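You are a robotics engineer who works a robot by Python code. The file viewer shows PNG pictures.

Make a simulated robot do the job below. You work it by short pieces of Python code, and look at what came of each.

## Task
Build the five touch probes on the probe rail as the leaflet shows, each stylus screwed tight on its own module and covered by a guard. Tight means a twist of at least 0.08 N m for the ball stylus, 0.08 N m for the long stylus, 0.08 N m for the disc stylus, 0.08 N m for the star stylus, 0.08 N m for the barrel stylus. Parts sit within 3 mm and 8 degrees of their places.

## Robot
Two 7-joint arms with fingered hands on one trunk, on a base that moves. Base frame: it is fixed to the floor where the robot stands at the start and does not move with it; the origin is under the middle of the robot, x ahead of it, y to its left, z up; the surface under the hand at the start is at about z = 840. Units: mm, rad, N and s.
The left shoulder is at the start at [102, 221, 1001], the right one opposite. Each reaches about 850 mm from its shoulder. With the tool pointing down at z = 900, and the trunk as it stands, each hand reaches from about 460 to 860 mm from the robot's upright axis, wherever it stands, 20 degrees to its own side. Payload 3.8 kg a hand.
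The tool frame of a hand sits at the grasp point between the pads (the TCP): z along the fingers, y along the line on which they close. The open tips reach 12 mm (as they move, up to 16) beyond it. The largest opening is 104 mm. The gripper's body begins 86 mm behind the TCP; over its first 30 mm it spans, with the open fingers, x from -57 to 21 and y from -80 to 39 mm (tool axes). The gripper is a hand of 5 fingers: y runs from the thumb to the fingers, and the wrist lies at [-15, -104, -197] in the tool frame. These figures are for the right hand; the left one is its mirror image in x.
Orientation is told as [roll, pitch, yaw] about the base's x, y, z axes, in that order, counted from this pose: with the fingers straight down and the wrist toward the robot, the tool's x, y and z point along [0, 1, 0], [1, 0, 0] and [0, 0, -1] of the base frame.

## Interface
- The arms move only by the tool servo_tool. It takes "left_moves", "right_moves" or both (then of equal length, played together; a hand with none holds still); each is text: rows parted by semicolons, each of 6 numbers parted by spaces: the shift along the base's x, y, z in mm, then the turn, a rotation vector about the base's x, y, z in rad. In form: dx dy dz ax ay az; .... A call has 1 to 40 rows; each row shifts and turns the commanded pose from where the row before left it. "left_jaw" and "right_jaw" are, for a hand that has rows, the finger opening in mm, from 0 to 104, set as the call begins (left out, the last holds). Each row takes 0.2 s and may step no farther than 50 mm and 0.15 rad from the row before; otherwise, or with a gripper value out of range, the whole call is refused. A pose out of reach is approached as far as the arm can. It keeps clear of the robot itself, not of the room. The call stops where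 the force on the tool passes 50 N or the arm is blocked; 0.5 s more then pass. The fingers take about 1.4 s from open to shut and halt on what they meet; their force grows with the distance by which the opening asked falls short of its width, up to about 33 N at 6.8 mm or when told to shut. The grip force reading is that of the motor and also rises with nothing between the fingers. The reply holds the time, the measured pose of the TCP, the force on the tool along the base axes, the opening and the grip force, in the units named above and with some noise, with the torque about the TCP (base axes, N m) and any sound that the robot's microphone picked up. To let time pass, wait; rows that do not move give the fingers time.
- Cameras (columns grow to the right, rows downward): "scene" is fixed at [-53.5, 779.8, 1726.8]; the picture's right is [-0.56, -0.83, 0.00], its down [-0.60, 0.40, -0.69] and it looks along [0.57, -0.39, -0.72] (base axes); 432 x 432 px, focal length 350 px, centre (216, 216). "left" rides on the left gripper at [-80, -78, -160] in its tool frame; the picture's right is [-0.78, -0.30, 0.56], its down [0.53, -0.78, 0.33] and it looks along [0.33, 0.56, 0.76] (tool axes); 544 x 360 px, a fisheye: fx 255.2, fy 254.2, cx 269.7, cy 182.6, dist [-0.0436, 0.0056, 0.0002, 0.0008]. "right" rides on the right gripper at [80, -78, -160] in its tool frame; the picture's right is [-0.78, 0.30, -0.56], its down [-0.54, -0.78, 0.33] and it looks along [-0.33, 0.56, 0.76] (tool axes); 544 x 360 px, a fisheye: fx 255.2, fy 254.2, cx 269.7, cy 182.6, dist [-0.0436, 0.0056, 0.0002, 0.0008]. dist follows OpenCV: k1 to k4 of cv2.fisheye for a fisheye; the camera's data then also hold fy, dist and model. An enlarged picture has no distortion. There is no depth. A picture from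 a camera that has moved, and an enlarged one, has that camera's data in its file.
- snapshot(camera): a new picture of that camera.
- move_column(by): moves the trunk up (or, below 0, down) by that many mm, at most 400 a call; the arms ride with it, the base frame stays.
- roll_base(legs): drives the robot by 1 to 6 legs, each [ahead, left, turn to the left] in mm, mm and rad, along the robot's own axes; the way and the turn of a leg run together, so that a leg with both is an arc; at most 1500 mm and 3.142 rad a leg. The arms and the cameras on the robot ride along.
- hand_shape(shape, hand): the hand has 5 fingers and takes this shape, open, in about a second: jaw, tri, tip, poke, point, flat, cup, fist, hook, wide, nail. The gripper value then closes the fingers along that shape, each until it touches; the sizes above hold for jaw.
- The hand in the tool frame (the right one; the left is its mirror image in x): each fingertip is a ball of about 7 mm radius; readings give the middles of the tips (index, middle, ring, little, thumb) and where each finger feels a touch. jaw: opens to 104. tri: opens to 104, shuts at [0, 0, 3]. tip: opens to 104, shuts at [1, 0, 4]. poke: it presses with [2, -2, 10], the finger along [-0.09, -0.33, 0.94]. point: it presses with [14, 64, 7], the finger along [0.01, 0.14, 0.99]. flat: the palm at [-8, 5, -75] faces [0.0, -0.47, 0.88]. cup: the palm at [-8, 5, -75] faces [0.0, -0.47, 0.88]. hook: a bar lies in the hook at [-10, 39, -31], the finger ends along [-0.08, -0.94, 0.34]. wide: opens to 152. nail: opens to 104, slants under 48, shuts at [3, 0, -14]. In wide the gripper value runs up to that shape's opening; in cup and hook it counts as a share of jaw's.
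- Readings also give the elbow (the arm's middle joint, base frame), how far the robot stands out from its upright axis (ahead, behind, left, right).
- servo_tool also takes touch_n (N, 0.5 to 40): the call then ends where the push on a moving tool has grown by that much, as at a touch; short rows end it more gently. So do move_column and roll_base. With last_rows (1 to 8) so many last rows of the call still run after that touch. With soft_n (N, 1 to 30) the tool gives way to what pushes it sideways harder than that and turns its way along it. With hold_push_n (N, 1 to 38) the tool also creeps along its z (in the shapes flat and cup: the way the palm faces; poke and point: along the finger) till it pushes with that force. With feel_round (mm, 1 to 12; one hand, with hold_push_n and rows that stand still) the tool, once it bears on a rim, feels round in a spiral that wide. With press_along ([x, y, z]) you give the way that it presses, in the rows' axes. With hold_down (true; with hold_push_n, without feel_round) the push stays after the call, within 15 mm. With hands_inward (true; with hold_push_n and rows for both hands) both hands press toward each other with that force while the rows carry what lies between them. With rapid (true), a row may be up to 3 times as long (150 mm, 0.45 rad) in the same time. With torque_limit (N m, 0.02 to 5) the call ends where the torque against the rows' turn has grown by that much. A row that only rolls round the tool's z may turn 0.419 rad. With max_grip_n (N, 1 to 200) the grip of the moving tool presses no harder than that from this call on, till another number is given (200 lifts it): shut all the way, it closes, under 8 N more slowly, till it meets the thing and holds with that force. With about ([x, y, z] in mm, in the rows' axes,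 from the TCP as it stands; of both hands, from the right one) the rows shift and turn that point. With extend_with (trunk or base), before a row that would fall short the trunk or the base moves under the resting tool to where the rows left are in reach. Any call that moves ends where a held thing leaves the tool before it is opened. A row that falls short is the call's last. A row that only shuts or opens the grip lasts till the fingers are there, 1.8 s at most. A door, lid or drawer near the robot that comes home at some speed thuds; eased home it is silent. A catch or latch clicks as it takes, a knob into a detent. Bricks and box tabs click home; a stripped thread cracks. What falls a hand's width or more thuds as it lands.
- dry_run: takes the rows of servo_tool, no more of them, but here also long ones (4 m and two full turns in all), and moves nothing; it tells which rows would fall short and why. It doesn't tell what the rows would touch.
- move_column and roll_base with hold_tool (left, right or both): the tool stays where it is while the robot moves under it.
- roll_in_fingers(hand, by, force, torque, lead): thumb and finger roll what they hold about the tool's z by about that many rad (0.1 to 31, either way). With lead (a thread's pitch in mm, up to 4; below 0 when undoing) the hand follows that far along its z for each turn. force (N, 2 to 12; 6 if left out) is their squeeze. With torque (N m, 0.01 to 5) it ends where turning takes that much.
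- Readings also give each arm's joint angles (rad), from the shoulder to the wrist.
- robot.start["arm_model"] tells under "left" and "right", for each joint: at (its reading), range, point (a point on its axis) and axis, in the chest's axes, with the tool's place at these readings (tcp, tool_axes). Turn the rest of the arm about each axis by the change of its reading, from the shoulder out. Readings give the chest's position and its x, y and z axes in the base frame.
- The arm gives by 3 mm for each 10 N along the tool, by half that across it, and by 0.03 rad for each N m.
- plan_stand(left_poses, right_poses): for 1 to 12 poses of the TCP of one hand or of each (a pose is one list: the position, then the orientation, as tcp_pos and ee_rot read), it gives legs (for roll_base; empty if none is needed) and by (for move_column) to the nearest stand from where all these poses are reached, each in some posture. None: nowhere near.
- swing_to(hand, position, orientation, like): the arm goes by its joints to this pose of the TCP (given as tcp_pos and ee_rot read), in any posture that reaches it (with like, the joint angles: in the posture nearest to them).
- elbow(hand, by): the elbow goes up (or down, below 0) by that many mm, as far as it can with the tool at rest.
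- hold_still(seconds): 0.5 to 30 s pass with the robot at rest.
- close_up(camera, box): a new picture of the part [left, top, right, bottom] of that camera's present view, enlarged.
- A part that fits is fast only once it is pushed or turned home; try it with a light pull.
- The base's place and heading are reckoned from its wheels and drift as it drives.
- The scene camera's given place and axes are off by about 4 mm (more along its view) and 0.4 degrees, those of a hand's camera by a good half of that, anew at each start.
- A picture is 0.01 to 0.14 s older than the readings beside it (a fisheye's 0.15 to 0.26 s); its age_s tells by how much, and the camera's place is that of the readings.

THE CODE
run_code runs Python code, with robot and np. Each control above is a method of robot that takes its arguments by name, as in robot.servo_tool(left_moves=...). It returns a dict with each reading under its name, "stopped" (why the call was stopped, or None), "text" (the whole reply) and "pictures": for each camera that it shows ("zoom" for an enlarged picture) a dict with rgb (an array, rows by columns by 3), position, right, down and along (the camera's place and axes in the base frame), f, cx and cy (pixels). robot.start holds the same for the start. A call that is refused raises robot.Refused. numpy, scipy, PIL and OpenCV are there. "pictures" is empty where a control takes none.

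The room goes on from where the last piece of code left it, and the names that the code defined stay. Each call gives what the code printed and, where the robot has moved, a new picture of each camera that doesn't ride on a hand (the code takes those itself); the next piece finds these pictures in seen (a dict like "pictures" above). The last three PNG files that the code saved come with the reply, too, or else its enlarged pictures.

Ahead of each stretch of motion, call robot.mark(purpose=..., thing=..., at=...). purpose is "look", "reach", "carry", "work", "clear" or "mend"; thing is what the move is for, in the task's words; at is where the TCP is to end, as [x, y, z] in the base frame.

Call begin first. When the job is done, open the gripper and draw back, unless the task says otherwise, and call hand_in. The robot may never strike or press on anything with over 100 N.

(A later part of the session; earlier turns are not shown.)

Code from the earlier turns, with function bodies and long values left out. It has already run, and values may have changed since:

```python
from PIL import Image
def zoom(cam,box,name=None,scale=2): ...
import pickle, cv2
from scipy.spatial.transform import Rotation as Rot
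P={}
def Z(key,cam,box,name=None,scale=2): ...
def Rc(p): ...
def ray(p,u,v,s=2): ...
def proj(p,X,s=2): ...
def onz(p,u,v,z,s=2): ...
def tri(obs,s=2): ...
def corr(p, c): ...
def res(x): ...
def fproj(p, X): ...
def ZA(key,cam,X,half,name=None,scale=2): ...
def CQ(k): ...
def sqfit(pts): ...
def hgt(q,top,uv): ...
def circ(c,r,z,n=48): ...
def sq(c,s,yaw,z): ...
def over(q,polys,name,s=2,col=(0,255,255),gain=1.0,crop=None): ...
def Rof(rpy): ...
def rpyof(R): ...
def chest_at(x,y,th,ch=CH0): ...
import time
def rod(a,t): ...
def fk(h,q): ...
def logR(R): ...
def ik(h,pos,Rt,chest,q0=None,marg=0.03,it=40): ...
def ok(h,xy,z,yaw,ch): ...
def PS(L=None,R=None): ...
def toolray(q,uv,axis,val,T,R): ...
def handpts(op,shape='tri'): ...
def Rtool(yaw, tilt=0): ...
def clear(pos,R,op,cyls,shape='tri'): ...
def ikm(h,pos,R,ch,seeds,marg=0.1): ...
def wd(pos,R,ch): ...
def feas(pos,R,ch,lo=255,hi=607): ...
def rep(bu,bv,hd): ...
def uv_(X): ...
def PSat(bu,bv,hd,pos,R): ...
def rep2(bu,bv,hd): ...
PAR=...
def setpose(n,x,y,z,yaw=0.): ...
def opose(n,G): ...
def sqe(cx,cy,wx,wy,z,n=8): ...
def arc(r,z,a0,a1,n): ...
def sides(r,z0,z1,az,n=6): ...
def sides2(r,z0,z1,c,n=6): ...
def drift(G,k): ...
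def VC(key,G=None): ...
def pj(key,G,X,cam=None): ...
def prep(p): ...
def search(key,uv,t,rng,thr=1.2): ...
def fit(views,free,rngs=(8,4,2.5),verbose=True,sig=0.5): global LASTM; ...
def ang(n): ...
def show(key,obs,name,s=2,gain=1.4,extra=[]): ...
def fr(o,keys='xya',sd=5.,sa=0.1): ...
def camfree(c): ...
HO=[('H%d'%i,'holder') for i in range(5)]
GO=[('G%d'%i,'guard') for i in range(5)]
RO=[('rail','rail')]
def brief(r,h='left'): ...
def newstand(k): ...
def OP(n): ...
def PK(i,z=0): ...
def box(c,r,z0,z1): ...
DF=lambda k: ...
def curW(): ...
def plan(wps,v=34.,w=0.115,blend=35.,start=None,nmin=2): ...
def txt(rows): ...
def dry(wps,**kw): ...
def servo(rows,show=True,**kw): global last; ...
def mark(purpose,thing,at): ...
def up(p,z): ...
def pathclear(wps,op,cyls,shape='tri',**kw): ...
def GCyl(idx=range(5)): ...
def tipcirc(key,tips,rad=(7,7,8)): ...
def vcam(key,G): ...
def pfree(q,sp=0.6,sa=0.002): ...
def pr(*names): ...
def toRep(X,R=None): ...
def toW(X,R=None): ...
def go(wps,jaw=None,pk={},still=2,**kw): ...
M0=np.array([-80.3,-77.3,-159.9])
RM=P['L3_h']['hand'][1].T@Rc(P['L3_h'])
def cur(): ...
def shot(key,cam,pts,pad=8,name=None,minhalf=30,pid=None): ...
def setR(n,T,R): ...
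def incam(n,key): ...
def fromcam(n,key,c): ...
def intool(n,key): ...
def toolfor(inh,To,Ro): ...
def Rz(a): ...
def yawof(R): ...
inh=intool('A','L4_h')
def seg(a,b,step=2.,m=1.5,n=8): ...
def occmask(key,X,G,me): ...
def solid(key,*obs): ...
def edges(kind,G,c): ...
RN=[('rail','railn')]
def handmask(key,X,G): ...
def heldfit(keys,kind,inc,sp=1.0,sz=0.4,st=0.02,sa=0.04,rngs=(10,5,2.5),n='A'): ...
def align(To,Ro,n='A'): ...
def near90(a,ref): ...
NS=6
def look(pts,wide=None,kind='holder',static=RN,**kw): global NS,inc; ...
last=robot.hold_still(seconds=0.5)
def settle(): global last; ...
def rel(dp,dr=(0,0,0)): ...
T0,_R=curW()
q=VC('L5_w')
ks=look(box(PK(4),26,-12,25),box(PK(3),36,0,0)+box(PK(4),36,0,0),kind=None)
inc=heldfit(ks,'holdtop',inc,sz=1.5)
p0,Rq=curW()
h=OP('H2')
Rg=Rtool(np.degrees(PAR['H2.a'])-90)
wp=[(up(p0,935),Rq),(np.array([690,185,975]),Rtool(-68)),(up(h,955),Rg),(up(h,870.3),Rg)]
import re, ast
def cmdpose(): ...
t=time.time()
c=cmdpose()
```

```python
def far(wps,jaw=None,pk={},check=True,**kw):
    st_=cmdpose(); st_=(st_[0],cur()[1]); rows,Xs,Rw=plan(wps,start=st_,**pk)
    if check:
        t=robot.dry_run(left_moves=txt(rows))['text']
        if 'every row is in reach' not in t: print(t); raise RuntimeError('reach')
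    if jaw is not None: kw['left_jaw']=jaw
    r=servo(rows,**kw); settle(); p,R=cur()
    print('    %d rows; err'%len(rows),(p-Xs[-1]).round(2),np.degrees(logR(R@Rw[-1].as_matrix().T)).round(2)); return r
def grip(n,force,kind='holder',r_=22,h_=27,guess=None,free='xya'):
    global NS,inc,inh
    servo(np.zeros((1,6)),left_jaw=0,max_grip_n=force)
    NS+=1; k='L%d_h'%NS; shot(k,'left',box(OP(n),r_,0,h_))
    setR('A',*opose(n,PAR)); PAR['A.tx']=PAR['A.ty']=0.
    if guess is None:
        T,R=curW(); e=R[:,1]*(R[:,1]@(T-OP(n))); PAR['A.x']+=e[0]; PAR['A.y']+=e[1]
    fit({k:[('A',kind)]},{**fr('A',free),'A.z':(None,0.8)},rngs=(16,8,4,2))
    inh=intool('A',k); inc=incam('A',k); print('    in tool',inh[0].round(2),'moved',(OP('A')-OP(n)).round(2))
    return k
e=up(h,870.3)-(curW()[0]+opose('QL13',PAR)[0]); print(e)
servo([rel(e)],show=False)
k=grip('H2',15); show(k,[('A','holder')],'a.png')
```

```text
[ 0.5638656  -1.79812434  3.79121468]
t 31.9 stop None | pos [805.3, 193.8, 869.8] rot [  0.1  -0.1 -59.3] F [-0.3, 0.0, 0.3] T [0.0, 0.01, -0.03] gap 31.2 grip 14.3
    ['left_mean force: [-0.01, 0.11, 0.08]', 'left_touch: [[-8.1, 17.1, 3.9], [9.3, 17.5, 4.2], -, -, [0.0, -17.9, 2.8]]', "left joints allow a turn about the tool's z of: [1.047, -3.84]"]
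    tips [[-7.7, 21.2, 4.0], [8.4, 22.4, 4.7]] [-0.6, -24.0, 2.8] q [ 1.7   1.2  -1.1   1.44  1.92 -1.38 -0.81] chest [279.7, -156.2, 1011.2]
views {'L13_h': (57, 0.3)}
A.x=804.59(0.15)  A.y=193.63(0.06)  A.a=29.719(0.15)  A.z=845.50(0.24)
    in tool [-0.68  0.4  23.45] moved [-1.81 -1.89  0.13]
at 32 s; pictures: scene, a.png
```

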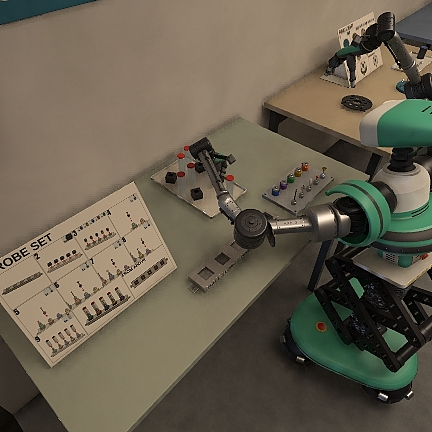

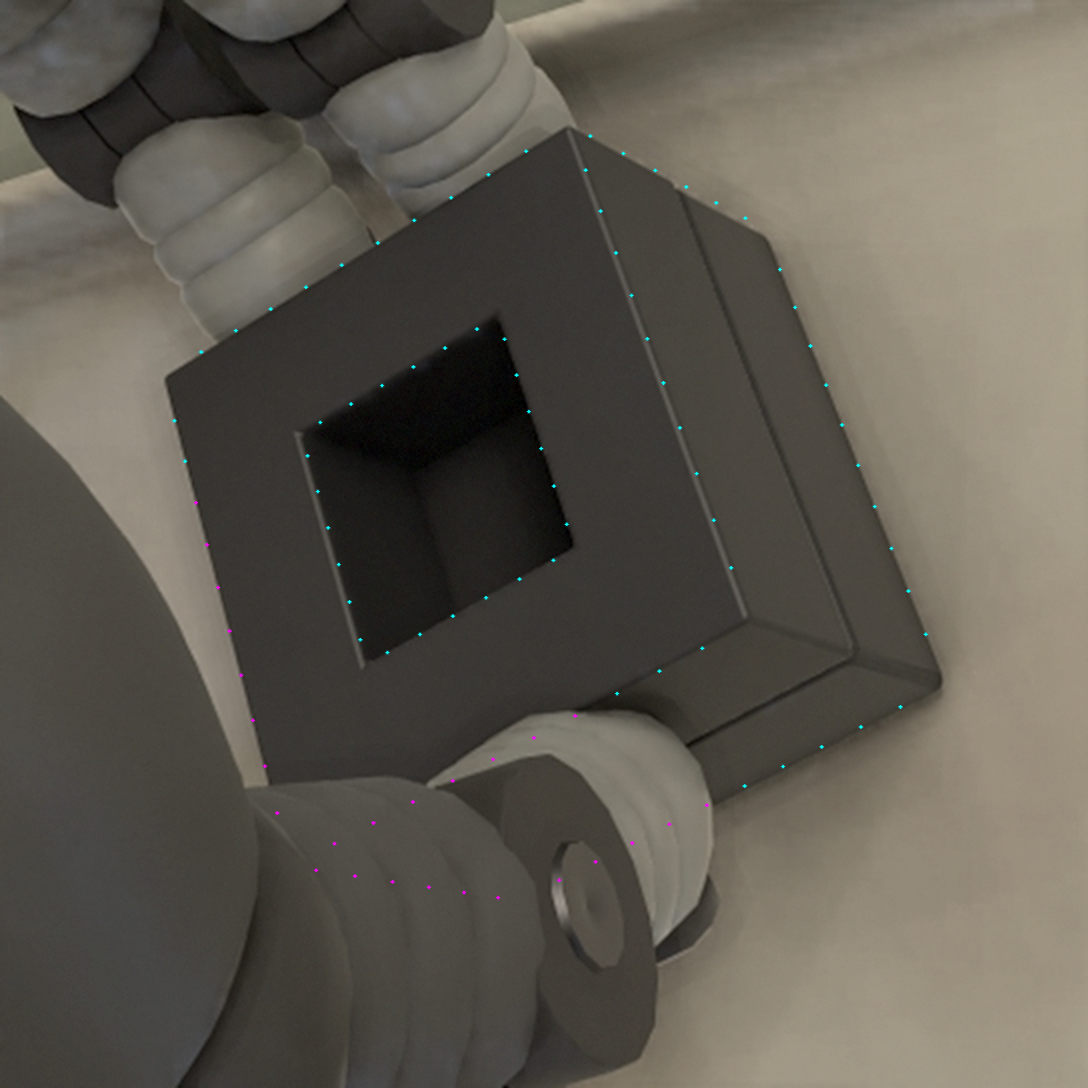

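```python
src6='''
def intool(n,key):
    c=incam(n,key); p=P[key]; Lc=np.array([PAR['L%d'%i] for i in range(6)])
    Rk=RM@cv2.Rodrigues(Lc[:3])[0]; return M0+RM@Lc[3:]+Rk@c[0],Rk@c[1]
CURSOL={}
_shot0=shot
def shot(key,*a,**k):
    q=_shot0(key,*a,**k)
    for n,kind in CURSOL.items(): solid(key,(n,kind))
    return q
def look(pts,wide=None,kind='holder',static=RN,fitkind=None,**kw):
    global NS,inc,QO
    NS+=1; ks=['L%d_h'%NS]; shot(ks[0],'left',pts)
    if wide is not None: ks.append('L%d_w'%NS); shot(ks[1],'left',wide)
    F=pfree('QL%d'%NS,1.0,0.001)
    if kind:
        inc=heldfit(ks,fitkind or kind,inc,**kw)
        for k in ks: solid(k,('A',kind))
    if static: fit({k:static for k in ks},F,rngs=(14,7,3.5,2),verbose=False); print('    pts',[(m[1],len(m[5])) for m in LASTM])
    if kind: fromcam('A',ks[0],inc)
    QO=opose('QL%d'%NS,PAR)[0]; pr('QL%d'%NS); return ks
def wide(i):
    j=min(max(i,1),3); return box(PK(i),36,0,0)+box(PK(i+1 if i<4 else 3),30,0,0)+box(PK(i-1 if i>0 else 1),30,0,0)
'''
exec(src6); NS=14
inh=intool('A','L13_h'); print(inh[0])
CURSOL['K4']='holder'
def railR(yaw_tool,inh):
    """object orientation square to the rail that puts the tool nearest to yaw_tool"""
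    best=min(range(4),key=lambda k:np.linalg.norm(logR(toolfor(inh,PK(0),Rz(PAR['rail.a']+k*np.pi/2))[1]@Rtool(yaw_tool).T)))
    return Rz(PAR['rail.a']+best*np.pi/2)
Ro=railR(-76,inh); Tt,Rt=toolfor(inh,PK(3,6),Ro); print(Tt,yawof(Rt))
p0,Rq=curW()
wp=[(up(p0,985),Rq),(np.array([680,222,985]),Rtool(-68)),(up(Tt,940),Rt),(Tt,Rt)]
print(pathclear(wp,36,GCyl()))
rows,Xs,Rw=plan(wp,v=5); dd=np.linalg.norm(Xs[:,:2]-OP('G0')[:2],axis=1); print('lowest holder bottom near guard',Xs[dd<50,2].min()-25)
mark('carry','holder',PK(3,13)); far(wp)
ks=look(box(PK(3),26,0,35),wide(3))
Tt,Rt=align(PK(3,0),Ro)
show(ks[0],RN+[('A','holder')],'a.png'); show(ks[1],RN+[('K4','holdtop')],'b.png')
```

```text
[-0.09520923 -0.16555023 24.59057654]
[517.29595616 253.76059419 894.93228366] [  0.2  -0.  -74.9]
[31. 70. 41. 85. 86.]
lowest holder bottom near guard 957.4578345330169
t 35.3 stop None | pos [518.3, 252.4, 893.9] rot [ -0.1  -0.1 -75.1] F [-0.2, 1.0, -1.0] T [0.02, 0.05, 0.0] gap 30.5 grip 14.4
    ['left_touch: [[-9.2, 15.7, 3.3], [9.8, 17.3, 2.2], -, -, [0.2, -19.0, 3.2]]', "left joints allow a turn about the tool's z of: [0.873, -1.222]"]
    tips [[-9.2, 20.8, 3.9], [8.3, 21.1, 3.0]] [-0.6, -24.0, 2.8] q [ 1.87  2.12 -1.29  2.1   2.34 -1.6  -1.23] chest [278.2, -157.4, 1016.1]
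    15 rows; err [ 1.18 -1.48 -1.38] [-0.17  0.17  0.01]
views {'L15_h': (54, 0.29), 'L15_w': (66, 0.24)}
A.x=518.58(0.12)  A.y=252.99(0.10)  A.z=869.02(0.22)  A.tx=0.452(0.19)  A.ty=-0.176(0.14)  A.a=14.501(0.18)
    slip [0.24 0.63 0.06]
    pts [('rail', 33), ('rail', 185)]
QL15 [0.9  0.25 0.4 ] [ 0.05 -0.02 -0.01]
    to go [-2.26  0.67 -5.08] [-0.44  0.19 -0.74]
at 36 s; pictures: scene, a.png, b.png
```

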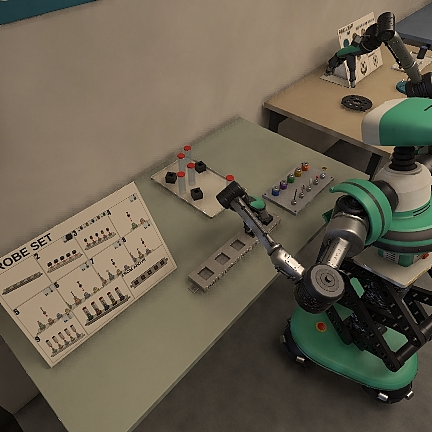

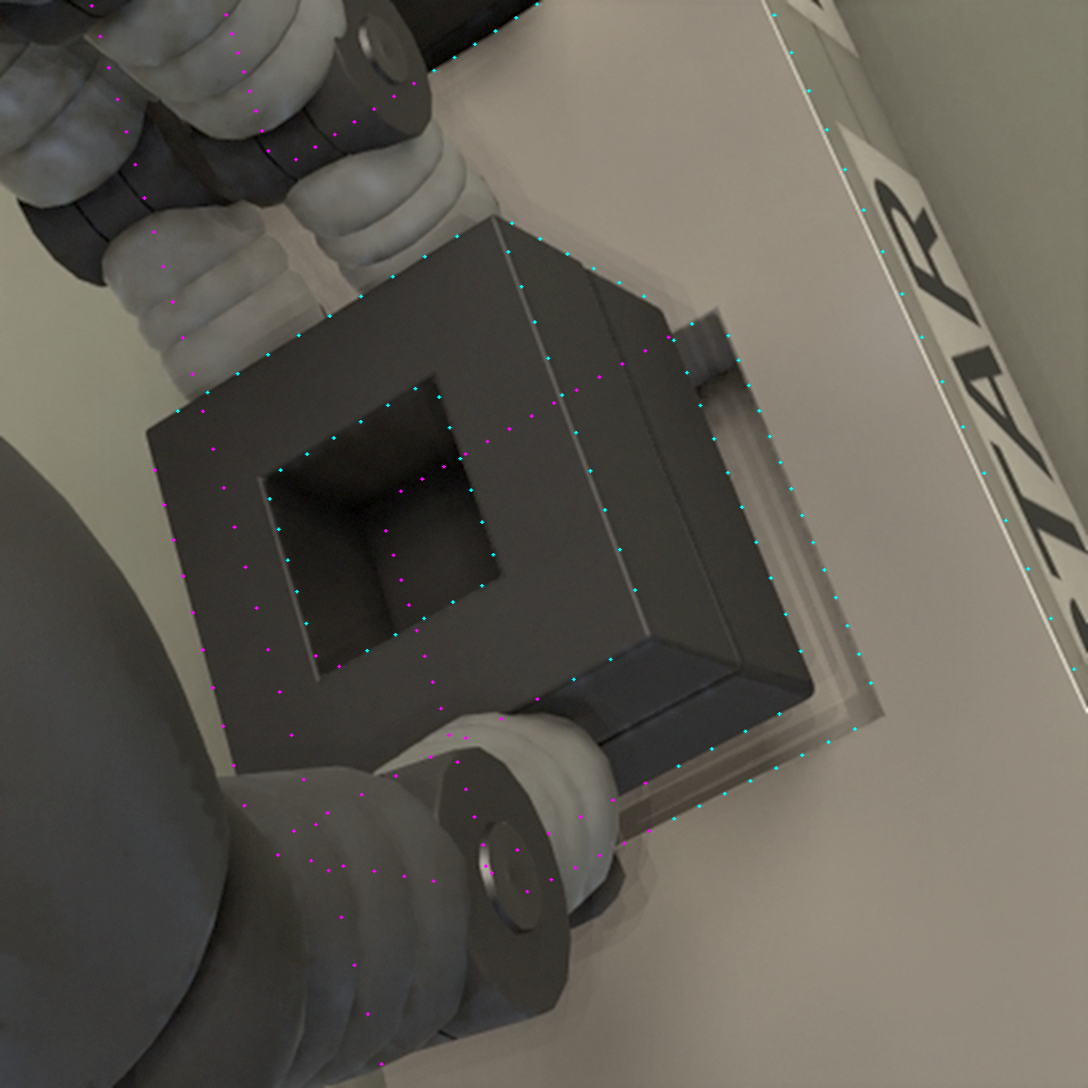

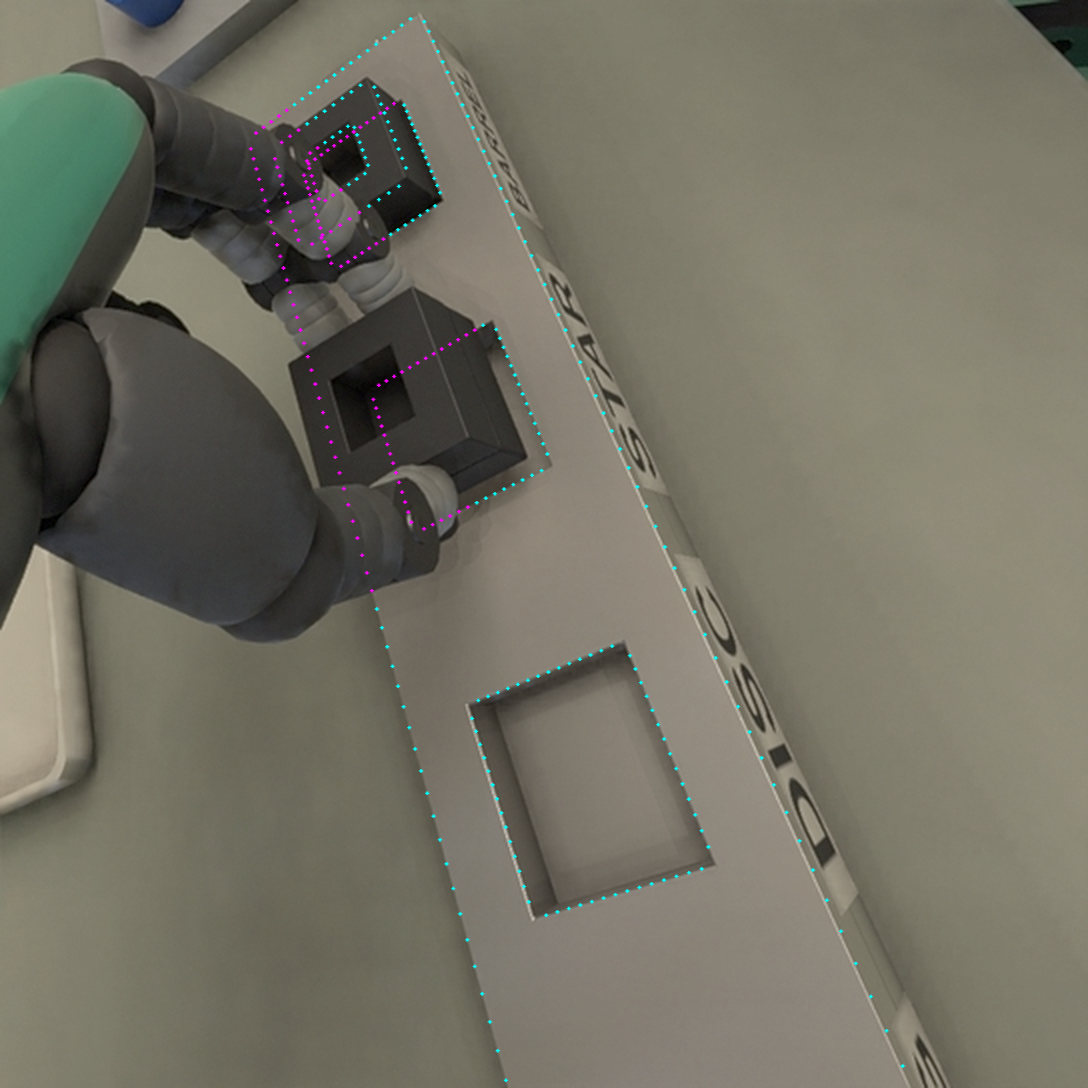

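```python
def insert(Tt,Rt,depth,touch=5,step=2.5,extra=2.5,first=0.5):
    """Tt: tool pose with the part at the rim; the first rows take out the side error above the rim"""
    global T0,gap0
    T0,R_=curW(); dd=Tt-T0; gap0=-dd[2]; dz=min(0,dd[2]*first); rr=logR(Rt@R_.T)
    rows=[rel([dd[0],dd[1],dz*0.5],rr),rel([0,0,dz*0.5])]; rest=-(dd[2]-dz)+depth+extra; n=int(np.ceil(rest/step))
    rows+=[rel([0,0,-rest/n])]*n
    r=servo(rows,touch_n=touch); s=(T0-curW()[0])[2]-gap0; print('    in by %.1f of %.1f'%(s,depth)); return s
s=insert(Tt,Rt,12)
if s>8:
    servo(np.zeros((3,6)),hold_push_n=8)
    ks=look(box(PK(3),26,-12,25),wide(3),fitkind='holdtop',sz=1.0); print((OP('A')-PK(3)).round(2)); show(ks[0],RN+[('A','holdtop')],'a.png')
```

```text
t 38.4 stop stopped in row 9 (left hand): the force on the tool changed by as much as was asked; the commanded pose now lies on the row's line, as far along as the tool got | pos [515.1, 252.8, 878.1] rot [ -0.1  -0.1 -75.5] F [0.5, -0.2, 2.6] T [-0.01, 0.01, 0.03] gap 30.5 grip 14.9
    ['left_touch: [[-9.9, 16.1, 3.8], [9.3, 16.5, 3.2], -, -, [0.1, -19.5, 2.8]]', "left joints allow a turn about the tool's z of: [2.094, -1.047]", "stopped in row 9 (left hand): the force on the tool changed by as much as was asked; the commanded pose now lies on the row's line, as far along as the tool got"]
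    tips [[-9.2, 20.8, 3.9], [8.3, 21.1, 3.0]] [-0.6, -24.0, 2.8] q [ 1.86  2.14 -1.33  2.12  2.32 -1.57 -1.28] chest [277.8, -157.6, 1016.2]
    in by 11.6 of 12.0
t 39.3 stop None | pos [516.1, 253.7, 877.1] rot [  0.   -0.1 -75.5] F [-0.2, -0.3, 7.4] T [0.02, 0.03, -0.01] gap 30.8 grip 15.0
    ['left_mean force: [-0.29, 0.34, 5.02]', 'left_touch: [[-8.6, 15.9, 3.9], [8.6, 15.9, 3.0], -, -, [0.1, -19.5, 3.3]]', "left joints allow a turn about the tool's z of: [2.094, -1.047]"]
    tips [[-9.2, 20.8, 3.9], [8.3, 21.1, 3.0]] [-0.4, -25.4, 2.6] q [ 1.86  2.14 -1.34  2.12  2.32 -1.56 -1.28] chest [276.9, -156.5, 1017.9]
views {'L16_h': (41, 0.42), 'L16_w': (44, 0.35)}
A.x=517.78(0.44)  A.y=254.79(0.30)  A.z=851.89(0.49)  A.tx=0.193(0.36)  A.ty=-0.406(0.42)  A.a=14.207(0.23)
    slip [ 0.13 -0.01  0.52]
    pts [('rail', 30), ('rail', 174)]
QL16 [-0.55 -0.63  1.23] [ 0.02  0.02 -0.01]
[ -0.     0.26 -11.22]
at 39 s; pictures: scene, a.png
```

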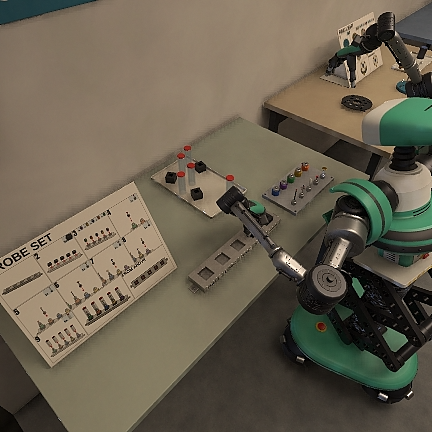

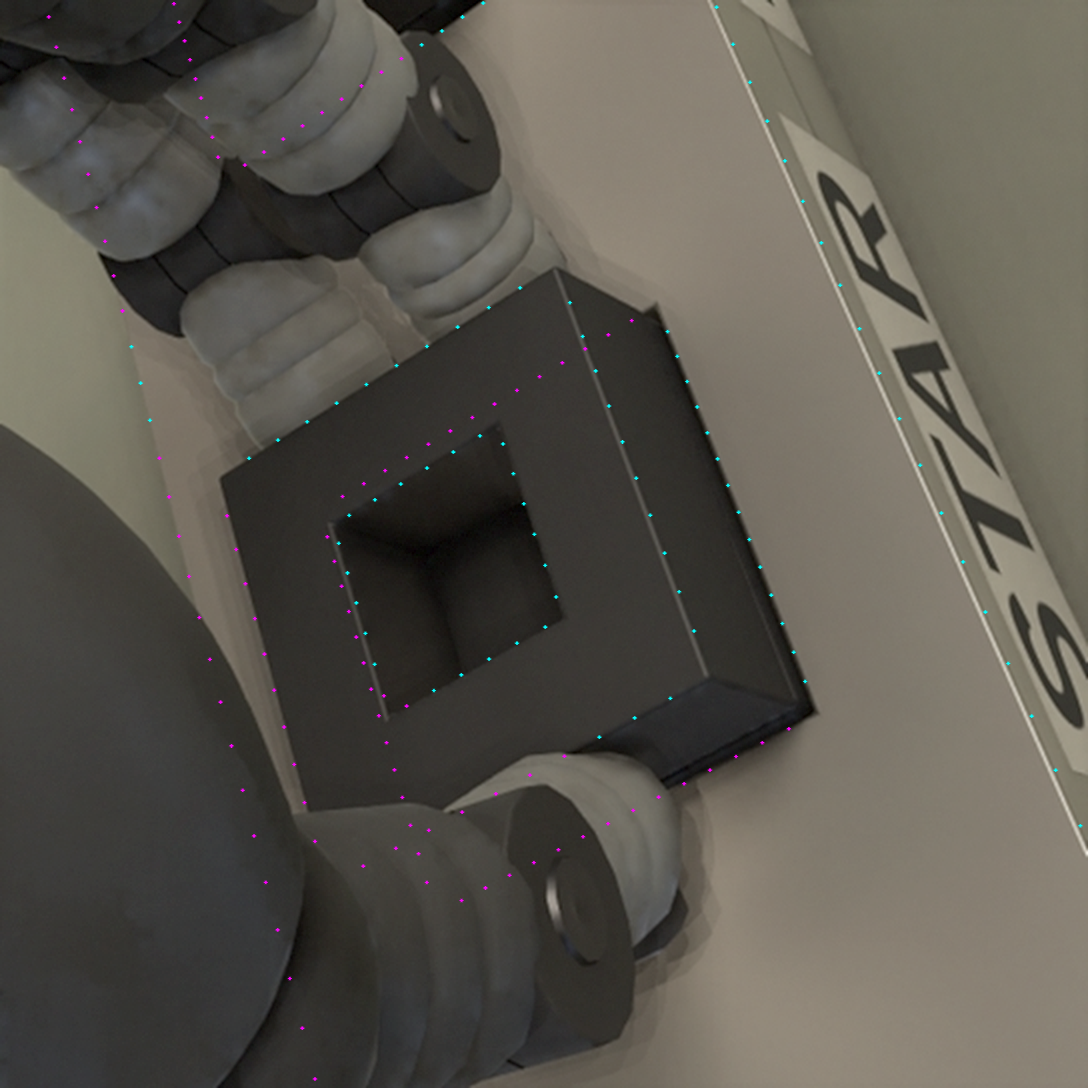

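```python
def toolray2(key,uv,axis,val):
    T,R,_,_=P[key]['hand']; T,R=toW(T,R); q=VC(key); o=(q['position']-T)@R; dd=ray(q,*uv)@R; return (o+dd*(val-o[axis])/dd[axis]).round(0)
print('gap31 PIP',toolray2('L4_w',(427,613),0,-19),'DIP',toolray2('L4_w',(530,715),0,-16))
print('gap54 PIP',toolray2('L2_w',(252,513),0,-19),'DIP',toolray2('L2_w',(363,608),0,-16))
print('thumb IP gap54',toolray2('L2_h',(460,935),0,-11),'gap31',toolray2('L4_h',(545,840),0,-11))
def handcirc(key,op,shape='tri',step=5):
    T,R,_,_=P[key]['hand']; T,R=toW(T,R); pos,_=vcam(key,PAR); out=[]
    hp=handpts(op,shape)
    for x in np.vstack([hp[0::6],hp[5::6]]):
        C=T+R@x[:3]; w=C-pos; w/=np.linalg.norm(w); a=np.cross(w,[0,0,1.]); a/=np.linalg.norm(a); b=np.cross(w,a); th=np.linspace(0,2*np.pi,40)[:,None]
        if np.linalg.norm(C-pos)>60: out.append(C+x[3]*(np.cos(th)*a+np.sin(th)*b))
    return out
show('L16_w',[],'a.png',extra=handcirc('L16_w',31))
shot('S16','scene',box(curW()[0],60,0,90),pad=2); show('S16',[],'b.png',gain=2,extra=handcirc('S16',31))
```

```text
gap31 PIP [-19.  37. -35.] DIP [-16.  33.  -8.]
gap54 PIP [-19.  45. -35.] DIP [-16.  45.  -6.]
thumb IP gap54 [-11. -42. -20.] gap31 [-11. -34. -20.]
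at 39 s; pictures: a.png, b.png
```

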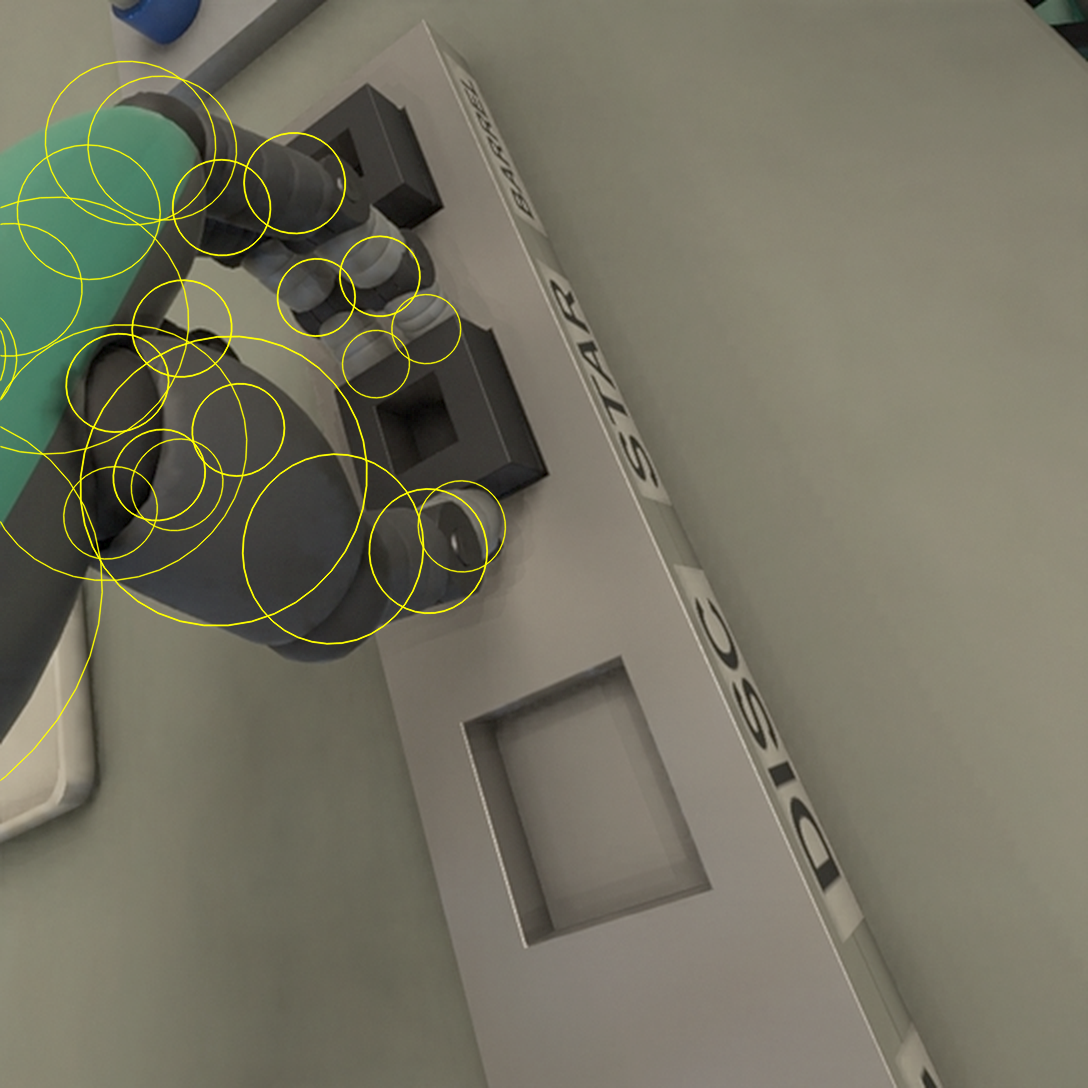

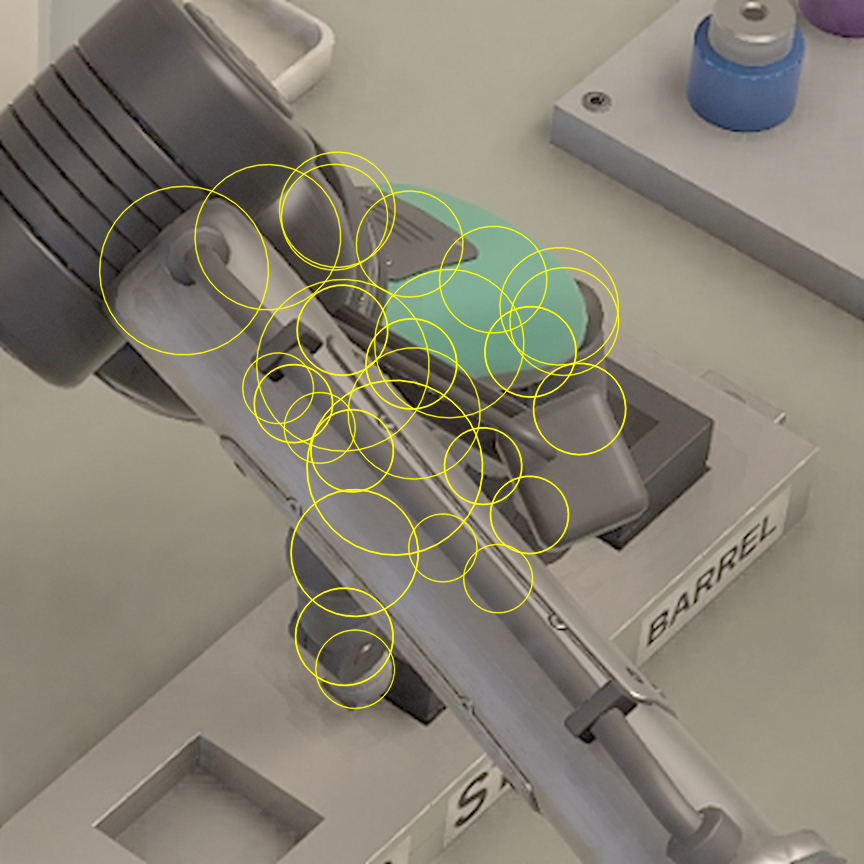

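```python
def handpts(op,shape='tri'):
    t=op/2+7; I=lambda *v: float(np.interp(op,[10,31,54,104],v))
    ch=[[((-14,-30,-98),14),((-8.5,I(-28,-30,-31,-32),-75),19),((-4,I(-37,-40,-42,-43),-49),14),((-1,I(-25,-33,-42,-53),-18),11),((0,-t,2.5),8.5)],
        [((-11,31,-78),12),((-10,I(30,38,45,45),-36),10.5),((-8,I(22,33,44,52),-9),9),((-8,t,3.5),7.5)],
        [((30,28,-78),12),((29,32,-37),10.5),((27,8,-31),9.5),((25,-8,-55),8)],
        [((47,22,-80),12),((45,26,-42),10.5),((41,3,-40),9),((37,-8,-60),8)],
        [((-11,28,-85),13),((45,20,-85),13)],[((-8,-10,-100),16),((42,-10,-100),16)],[((-5,-45,-118),18),((38,-45,-118),18)]]
    if shape=='tri': ch.append([((10,33,-76),12),((9,I(36,44,51,53),-36),10.5),((9,I(24,35,46,58),-9),9),((8.8,t,4),7.5)])
    else: ch.append([((10,33,-76),12),((10,36,-33),10.5),((10,10,-27),9.5),((10,-8,-50),8)])
    o=[]
    for c in ch:
        for (a,ra),(b,rb) in zip(c[:-1],c[1:]):
            for s_ in np.linspace(0,1,6): o.append(np.r_[np.array(a)*(1-s_)+np.array(b)*s_,ra*(1-s_)+rb*s_])
    return np.array(o)
CH=(np.array(last['chest position']),np.array(last['chest axes']).T)
def holdpose(n,k,tl,dx=0,zt=5.5):
    # the middle between the tips lies zt under the holder's top
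    R=Rtool(np.degrees(PAR[n+'.a'])+90*k,tl); c=OP(n)+[0,0,27-zt]+Rtool(np.degrees(PAR[n+'.a'])+90*k)[:,0]*dx
    return c-R@[0,0,3.6],R
for n,ks_ in [('H4',(0,1,2)),('H3',(-1,1)),('H1',(-1,1))]:
    for k in ks_:
        s_=''
        for tl in (-20,-12,0,8,12,16,20):
            for dx in (0,np.sign(tl)*3):
                T,R=holdpose(n,k,tl,dx); s_+='%d'%clear(T,R,48,GCyl())[0].min()+('/' if dx==0 and tl!=0 else ' ')
            s_+='(%d,w%d) '%(tl,wd(toRep(T)+[0,0,100],R,CH))
        print(n,round(np.degrees(PAR[n+'.a'])+90*k),s_)
```

```text
H4 -45 -11/-11 (-20,w601) -11/-11 (-12,w628) -2 -2 (0,w671) 2/5 (8,w700) 3/6 (12,w712) 4/7 (16,w724) 5/8 (20,w735) 
H4 45 -17/-18 (-20,w615) -8/-10 (-12,w604) 7 7 (0,w586) 13/13 (8,w574) 13/14 (12,w569) 14/14 (16,w564) 15/15 (20,w559) 
H4 135 13/16 (-20,w775) 12/15 (-12,w752) 7 7 (0,w714) 0/-2 (8,w687) -4/-6 (12,w675) -8/-10 (16,w663) -11/-14 (20,w651) 
H3 -88 13/12 (-20,w613) 7/9 (-12,w639) -2 -2 (0,w680) -5/-5 (8,w707) -5/-5 (12,w719) -4/-4 (16,w731) -5/-5 (20,w742) 
H3 92 -11/-11 (-20,w680) -2/-5 (-12,w655) 4 4 (0,w612) 6/8 (8,w581) 8/9 (12,w567) 9/11 (16,w553) 10/12 (20,w539) 
H1 -100 21/23 (-20,w579) 15/16 (-12,w598) 7 7 (0,w629) -2/-5 (8,w650) -7/-8 (12,w659) -12/-12 (16,w667) -13/-13 (20,w676) 
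H1 80 -11/-11 (-20,w547) -7/-10 (-12,w525) 6 6 (0,w487) 12/15 (8,w461) 13/16 (12,w448) 14/17 (16,w436) 14/17 (20,w424)
at 39 s; pictures: none, as the robot has not moved
```

```python
setpose('K3',*PK(3,-11.5),PAR['rail.a']); setpose('K4',*PK(4,-11.5),PAR['rail.a']); CURSOL['K3']='holder'
Tg,Rg=holdpose('H4',1,10)
p0,Rq=curW()
wp=[(up(p0,950),Rq),(np.array([720,295,1005]),Rtool(-10,5)),(up(Tg,1005),Rg),(Tg+[0,0,1],Rg)]
print(pathclear(wp,52,GCyl())); dry(wp)
inh_=(Rg.T@(OP('H4')-Tg),Rg.T@Rz(PAR['H4.a']))
for y in (13,-76):
    Tt,Rt=toolfor(inh_,PK(2,-12),railR(y,inh_)); print(yawof(Rt))
    dry(wp+[(up(Tg,1000),Rg),(up(Tt,1000),Rt),(Tt,Rt)],pk=None) if False else dry(wp+[(up(Tg,1000),Rg),(up(Tt,1000),Rt),(Tt,Rt)],v=48,w=0.145)
```

```text
[65. 27. 13. 21. 75.]
26 rows: every row is in reach
[-10.    0.   13.8]
34 rows: every row is in reach
[-10.    0.  -76.2]
40 rows: every row is in reach
at 39 s; pictures: scene
```

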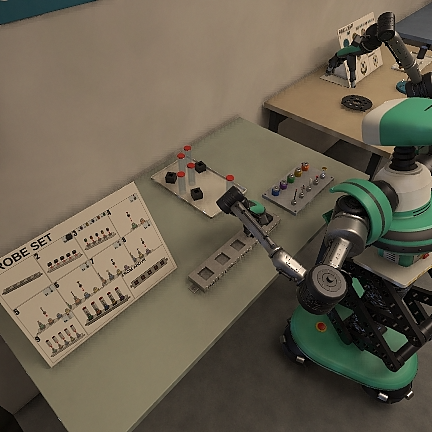

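```python
def release(jaw,thing,lift=2.):
    mark('clear',thing,curW()[0]+[0,0,50]); servo([rel([0,0,lift])],left_jaw=jaw)
def atpick(n,Tg,static,r_=24,h_=35):
    global NS
    NS+=1; k='L%d_h'%NS; shot(k,'left',box(OP(n),r_,0,h_))
    fit({k:static},pfree('QL%d'%NS,2,0.001),rngs=(16,8,4,2))
    e=Tg-(curW()[0]+opose('QL%d'%NS,PAR)[0]); print('    to go',e.round(2)); return k,e
release(52,'holder')
mark('reach','holder',Tg); far(wp,pk=dict(v=38,w=0.13))
k,e=atpick('H4',Tg,[('H4','holder')]); show(k,HO[4:]+GO,'a.png')
p=robot.snapshot(camera='left')['pictures']['left']; Image.fromarray(p['rgb']).resize((1088,720),Image.LANCZOS).save('b.png')
shot('S17','scene',box(Tg,70,0,90),pad=2); show('S17',GO,'c.png',gain=1.6)
```

```text
t 40.0 stop None | pos [514.9, 253.0, 876.7] rot [ -0.1  -0.1 -75.5] F [-0.4, 0.1, 0.2] T [0.02, 0.0, 0.0] gap 36.0 grip 0.0
    ['left_touch: [-, -, -, -, [-2.6, -30.0, 11.5]]', "left joints allow a turn about the tool's z of: [2.094, -1.047]"]
    tips [[-9.3, 24.1, 4.2], [9.0, 23.6, 3.4]] [0.3, -27.2, 2.9] q [ 1.86  2.14 -1.34  2.12  2.32 -1.56 -1.28] chest [277.4, -156.1, 1017.7]
t 45.6 stop None | pos [921.4, 338.6, 872.5] rot [-10.4  -0.4  44.3] F [0.6, 0.4, -0.6] T [-0.01, 0.01, 0.03] gap 52.1 grip 0.0
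    ["left joints allow a turn about the tool's z of: [1.222, -0.873]"]
    tips [[-8.8, 32.6, 3.9], [10.1, 33.5, 3.3]] [0.8, -34.5, 2.4] q [ 1.68  1.01 -1.02  1.15  0.93 -1.3   0.91] chest [278.0, -156.8, 1015.4]
    24 rows; err [0.75 1.62 1.86] [ 0.04 -0.35 -0.13]
views {'L17_h': (56, 0.16)}
QL17.x=-0.58(0.05)  QL17.y=0.49(0.13)  QL17.z=-0.39(0.27)  QL17.a=-0.013(0.05)  QL17.tx=0.001(0.06)  QL17.ty=-0.005(0.05)
    to go [-0.17 -2.11 -2.47]
at 46 s; pictures: scene, a.png, b.png, c.png
```

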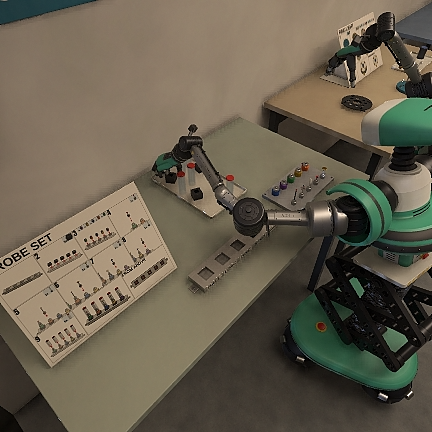

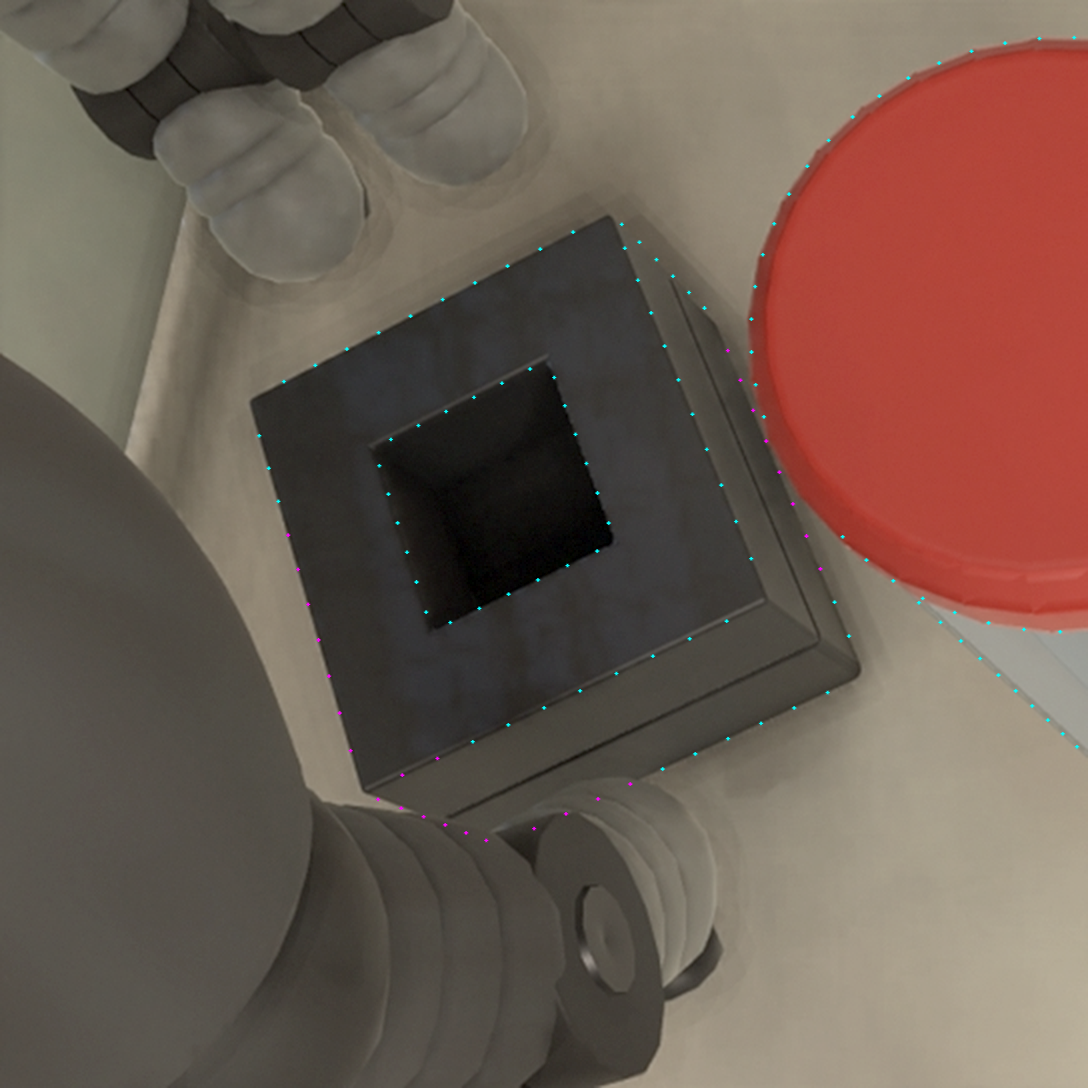

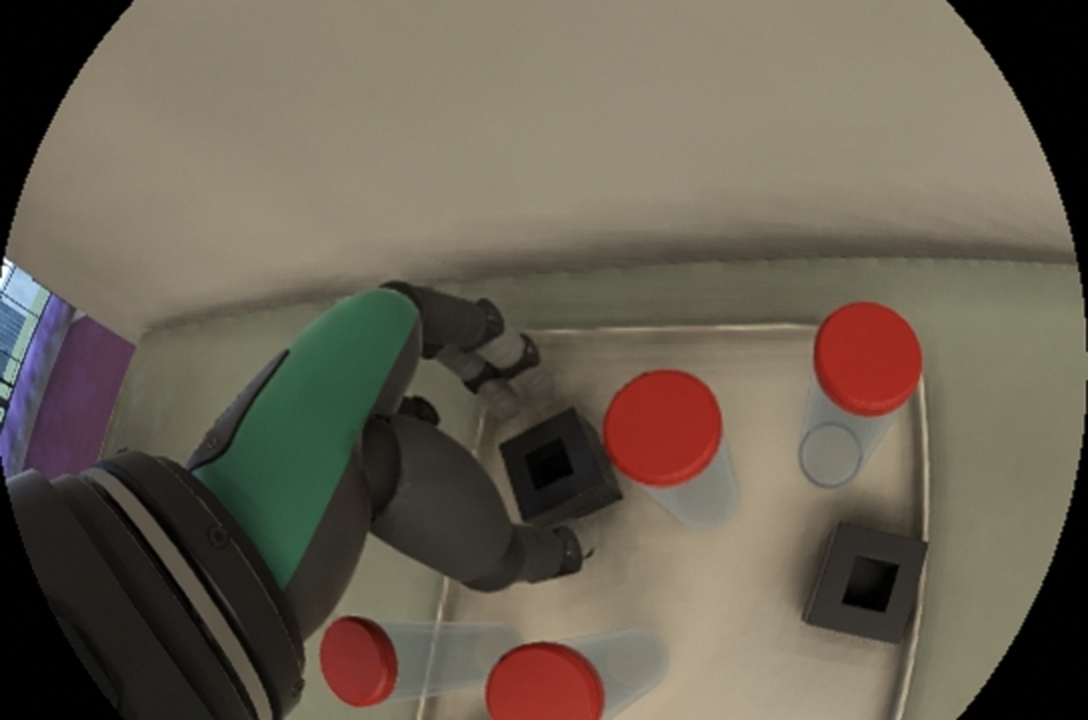

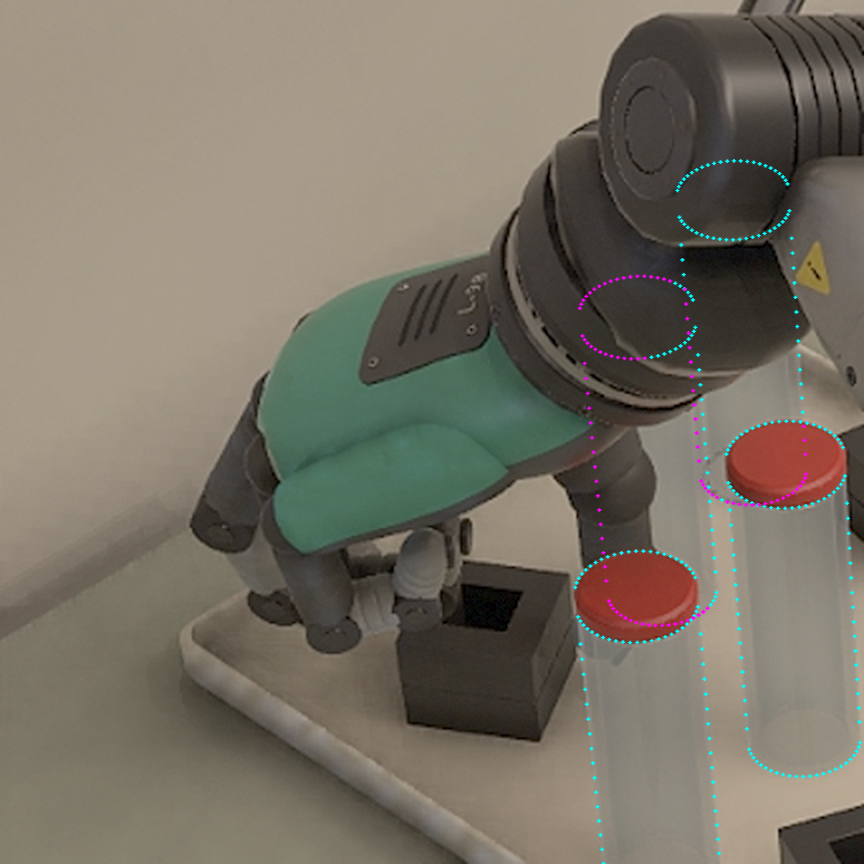

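```python
def release(jaw,thing,lift=2.5):
    mark('clear',thing,curW()[0]+[0,0,50]); servo([rel([0,0,lift]),rel([0,0,1.5])],left_jaw=jaw)
servo([rel(e)],show=False)
k=grip('H4',15); show(k,[('A','holder')],'c.png')
Ro=railR(13,inh); Tt,Rt=toolfor(inh,PK(2,6),Ro); print(Tt,yawof(Rt))
p0,Rq=curW()
wp=[(up(p0,1010),Rq),(np.array([700,335,990]),Rtool(28,10)),(up(Tt,945),Rt),(Tt,Rt)]
print(pathclear(wp,36,GCyl()))
def lowest(wp,idx=range(5),drop=25,rad=50):
    rows,Xs,Rw=plan(wp,v=5); Xs=np.array([toW(x) for x in Xs]); out=[]
    for i in idx:
        dd=np.linalg.norm(Xs[:,:2]-OP('G%d'%i)[:2],axis=1); m=dd<rad; out.append(round(Xs[m,2].min()-drop-935.7) if m.any() else None)
    return out
print(lowest(wp))
```

```text
t 48.3 stop None | pos [922.3, 337.1, 871.3] rot [-10.4  -0.4  44.3] F [0.1, -0.4, 0.6] T [-0.01, 0.01, 0.04] gap 30.7 grip 15.2
    ['left_mean force: [-0.03, 0.14, -0.06]', 'left_touch: [[-9.2, 16.1, 4.0], [9.5, 16.8, 3.5], -, -, [-0.4, -18.7, 2.5]]', "left joints allow a turn about the tool's z of: [1.222, -0.873]"]
    tips [[-9.6, 21.2, 4.0], [9.3, 21.3, 3.1]] [-0.5, -24.0, 3.2] q [ 1.68  1.01 -1.03  1.16  0.92 -1.3   0.92] chest [278.0, -156.7, 1015.3]
views {'L18_h': (45, 0.3)}
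A.x=921.29(0.05)  A.y=338.19(0.15)  A.a=-45.761(0.18)  A.z=845.81(0.29)
    in tool [ 3.95 -0.84 24.48] moved [-0.14  0.07  0.44]
[500.13545715 326.30915325 895.13634466] [-10.3  -0.4  13.9]
[111.  26.  15.  21.  75.]
[None, 37, None, None, None]
at 48 s; pictures: scene, c.png
```

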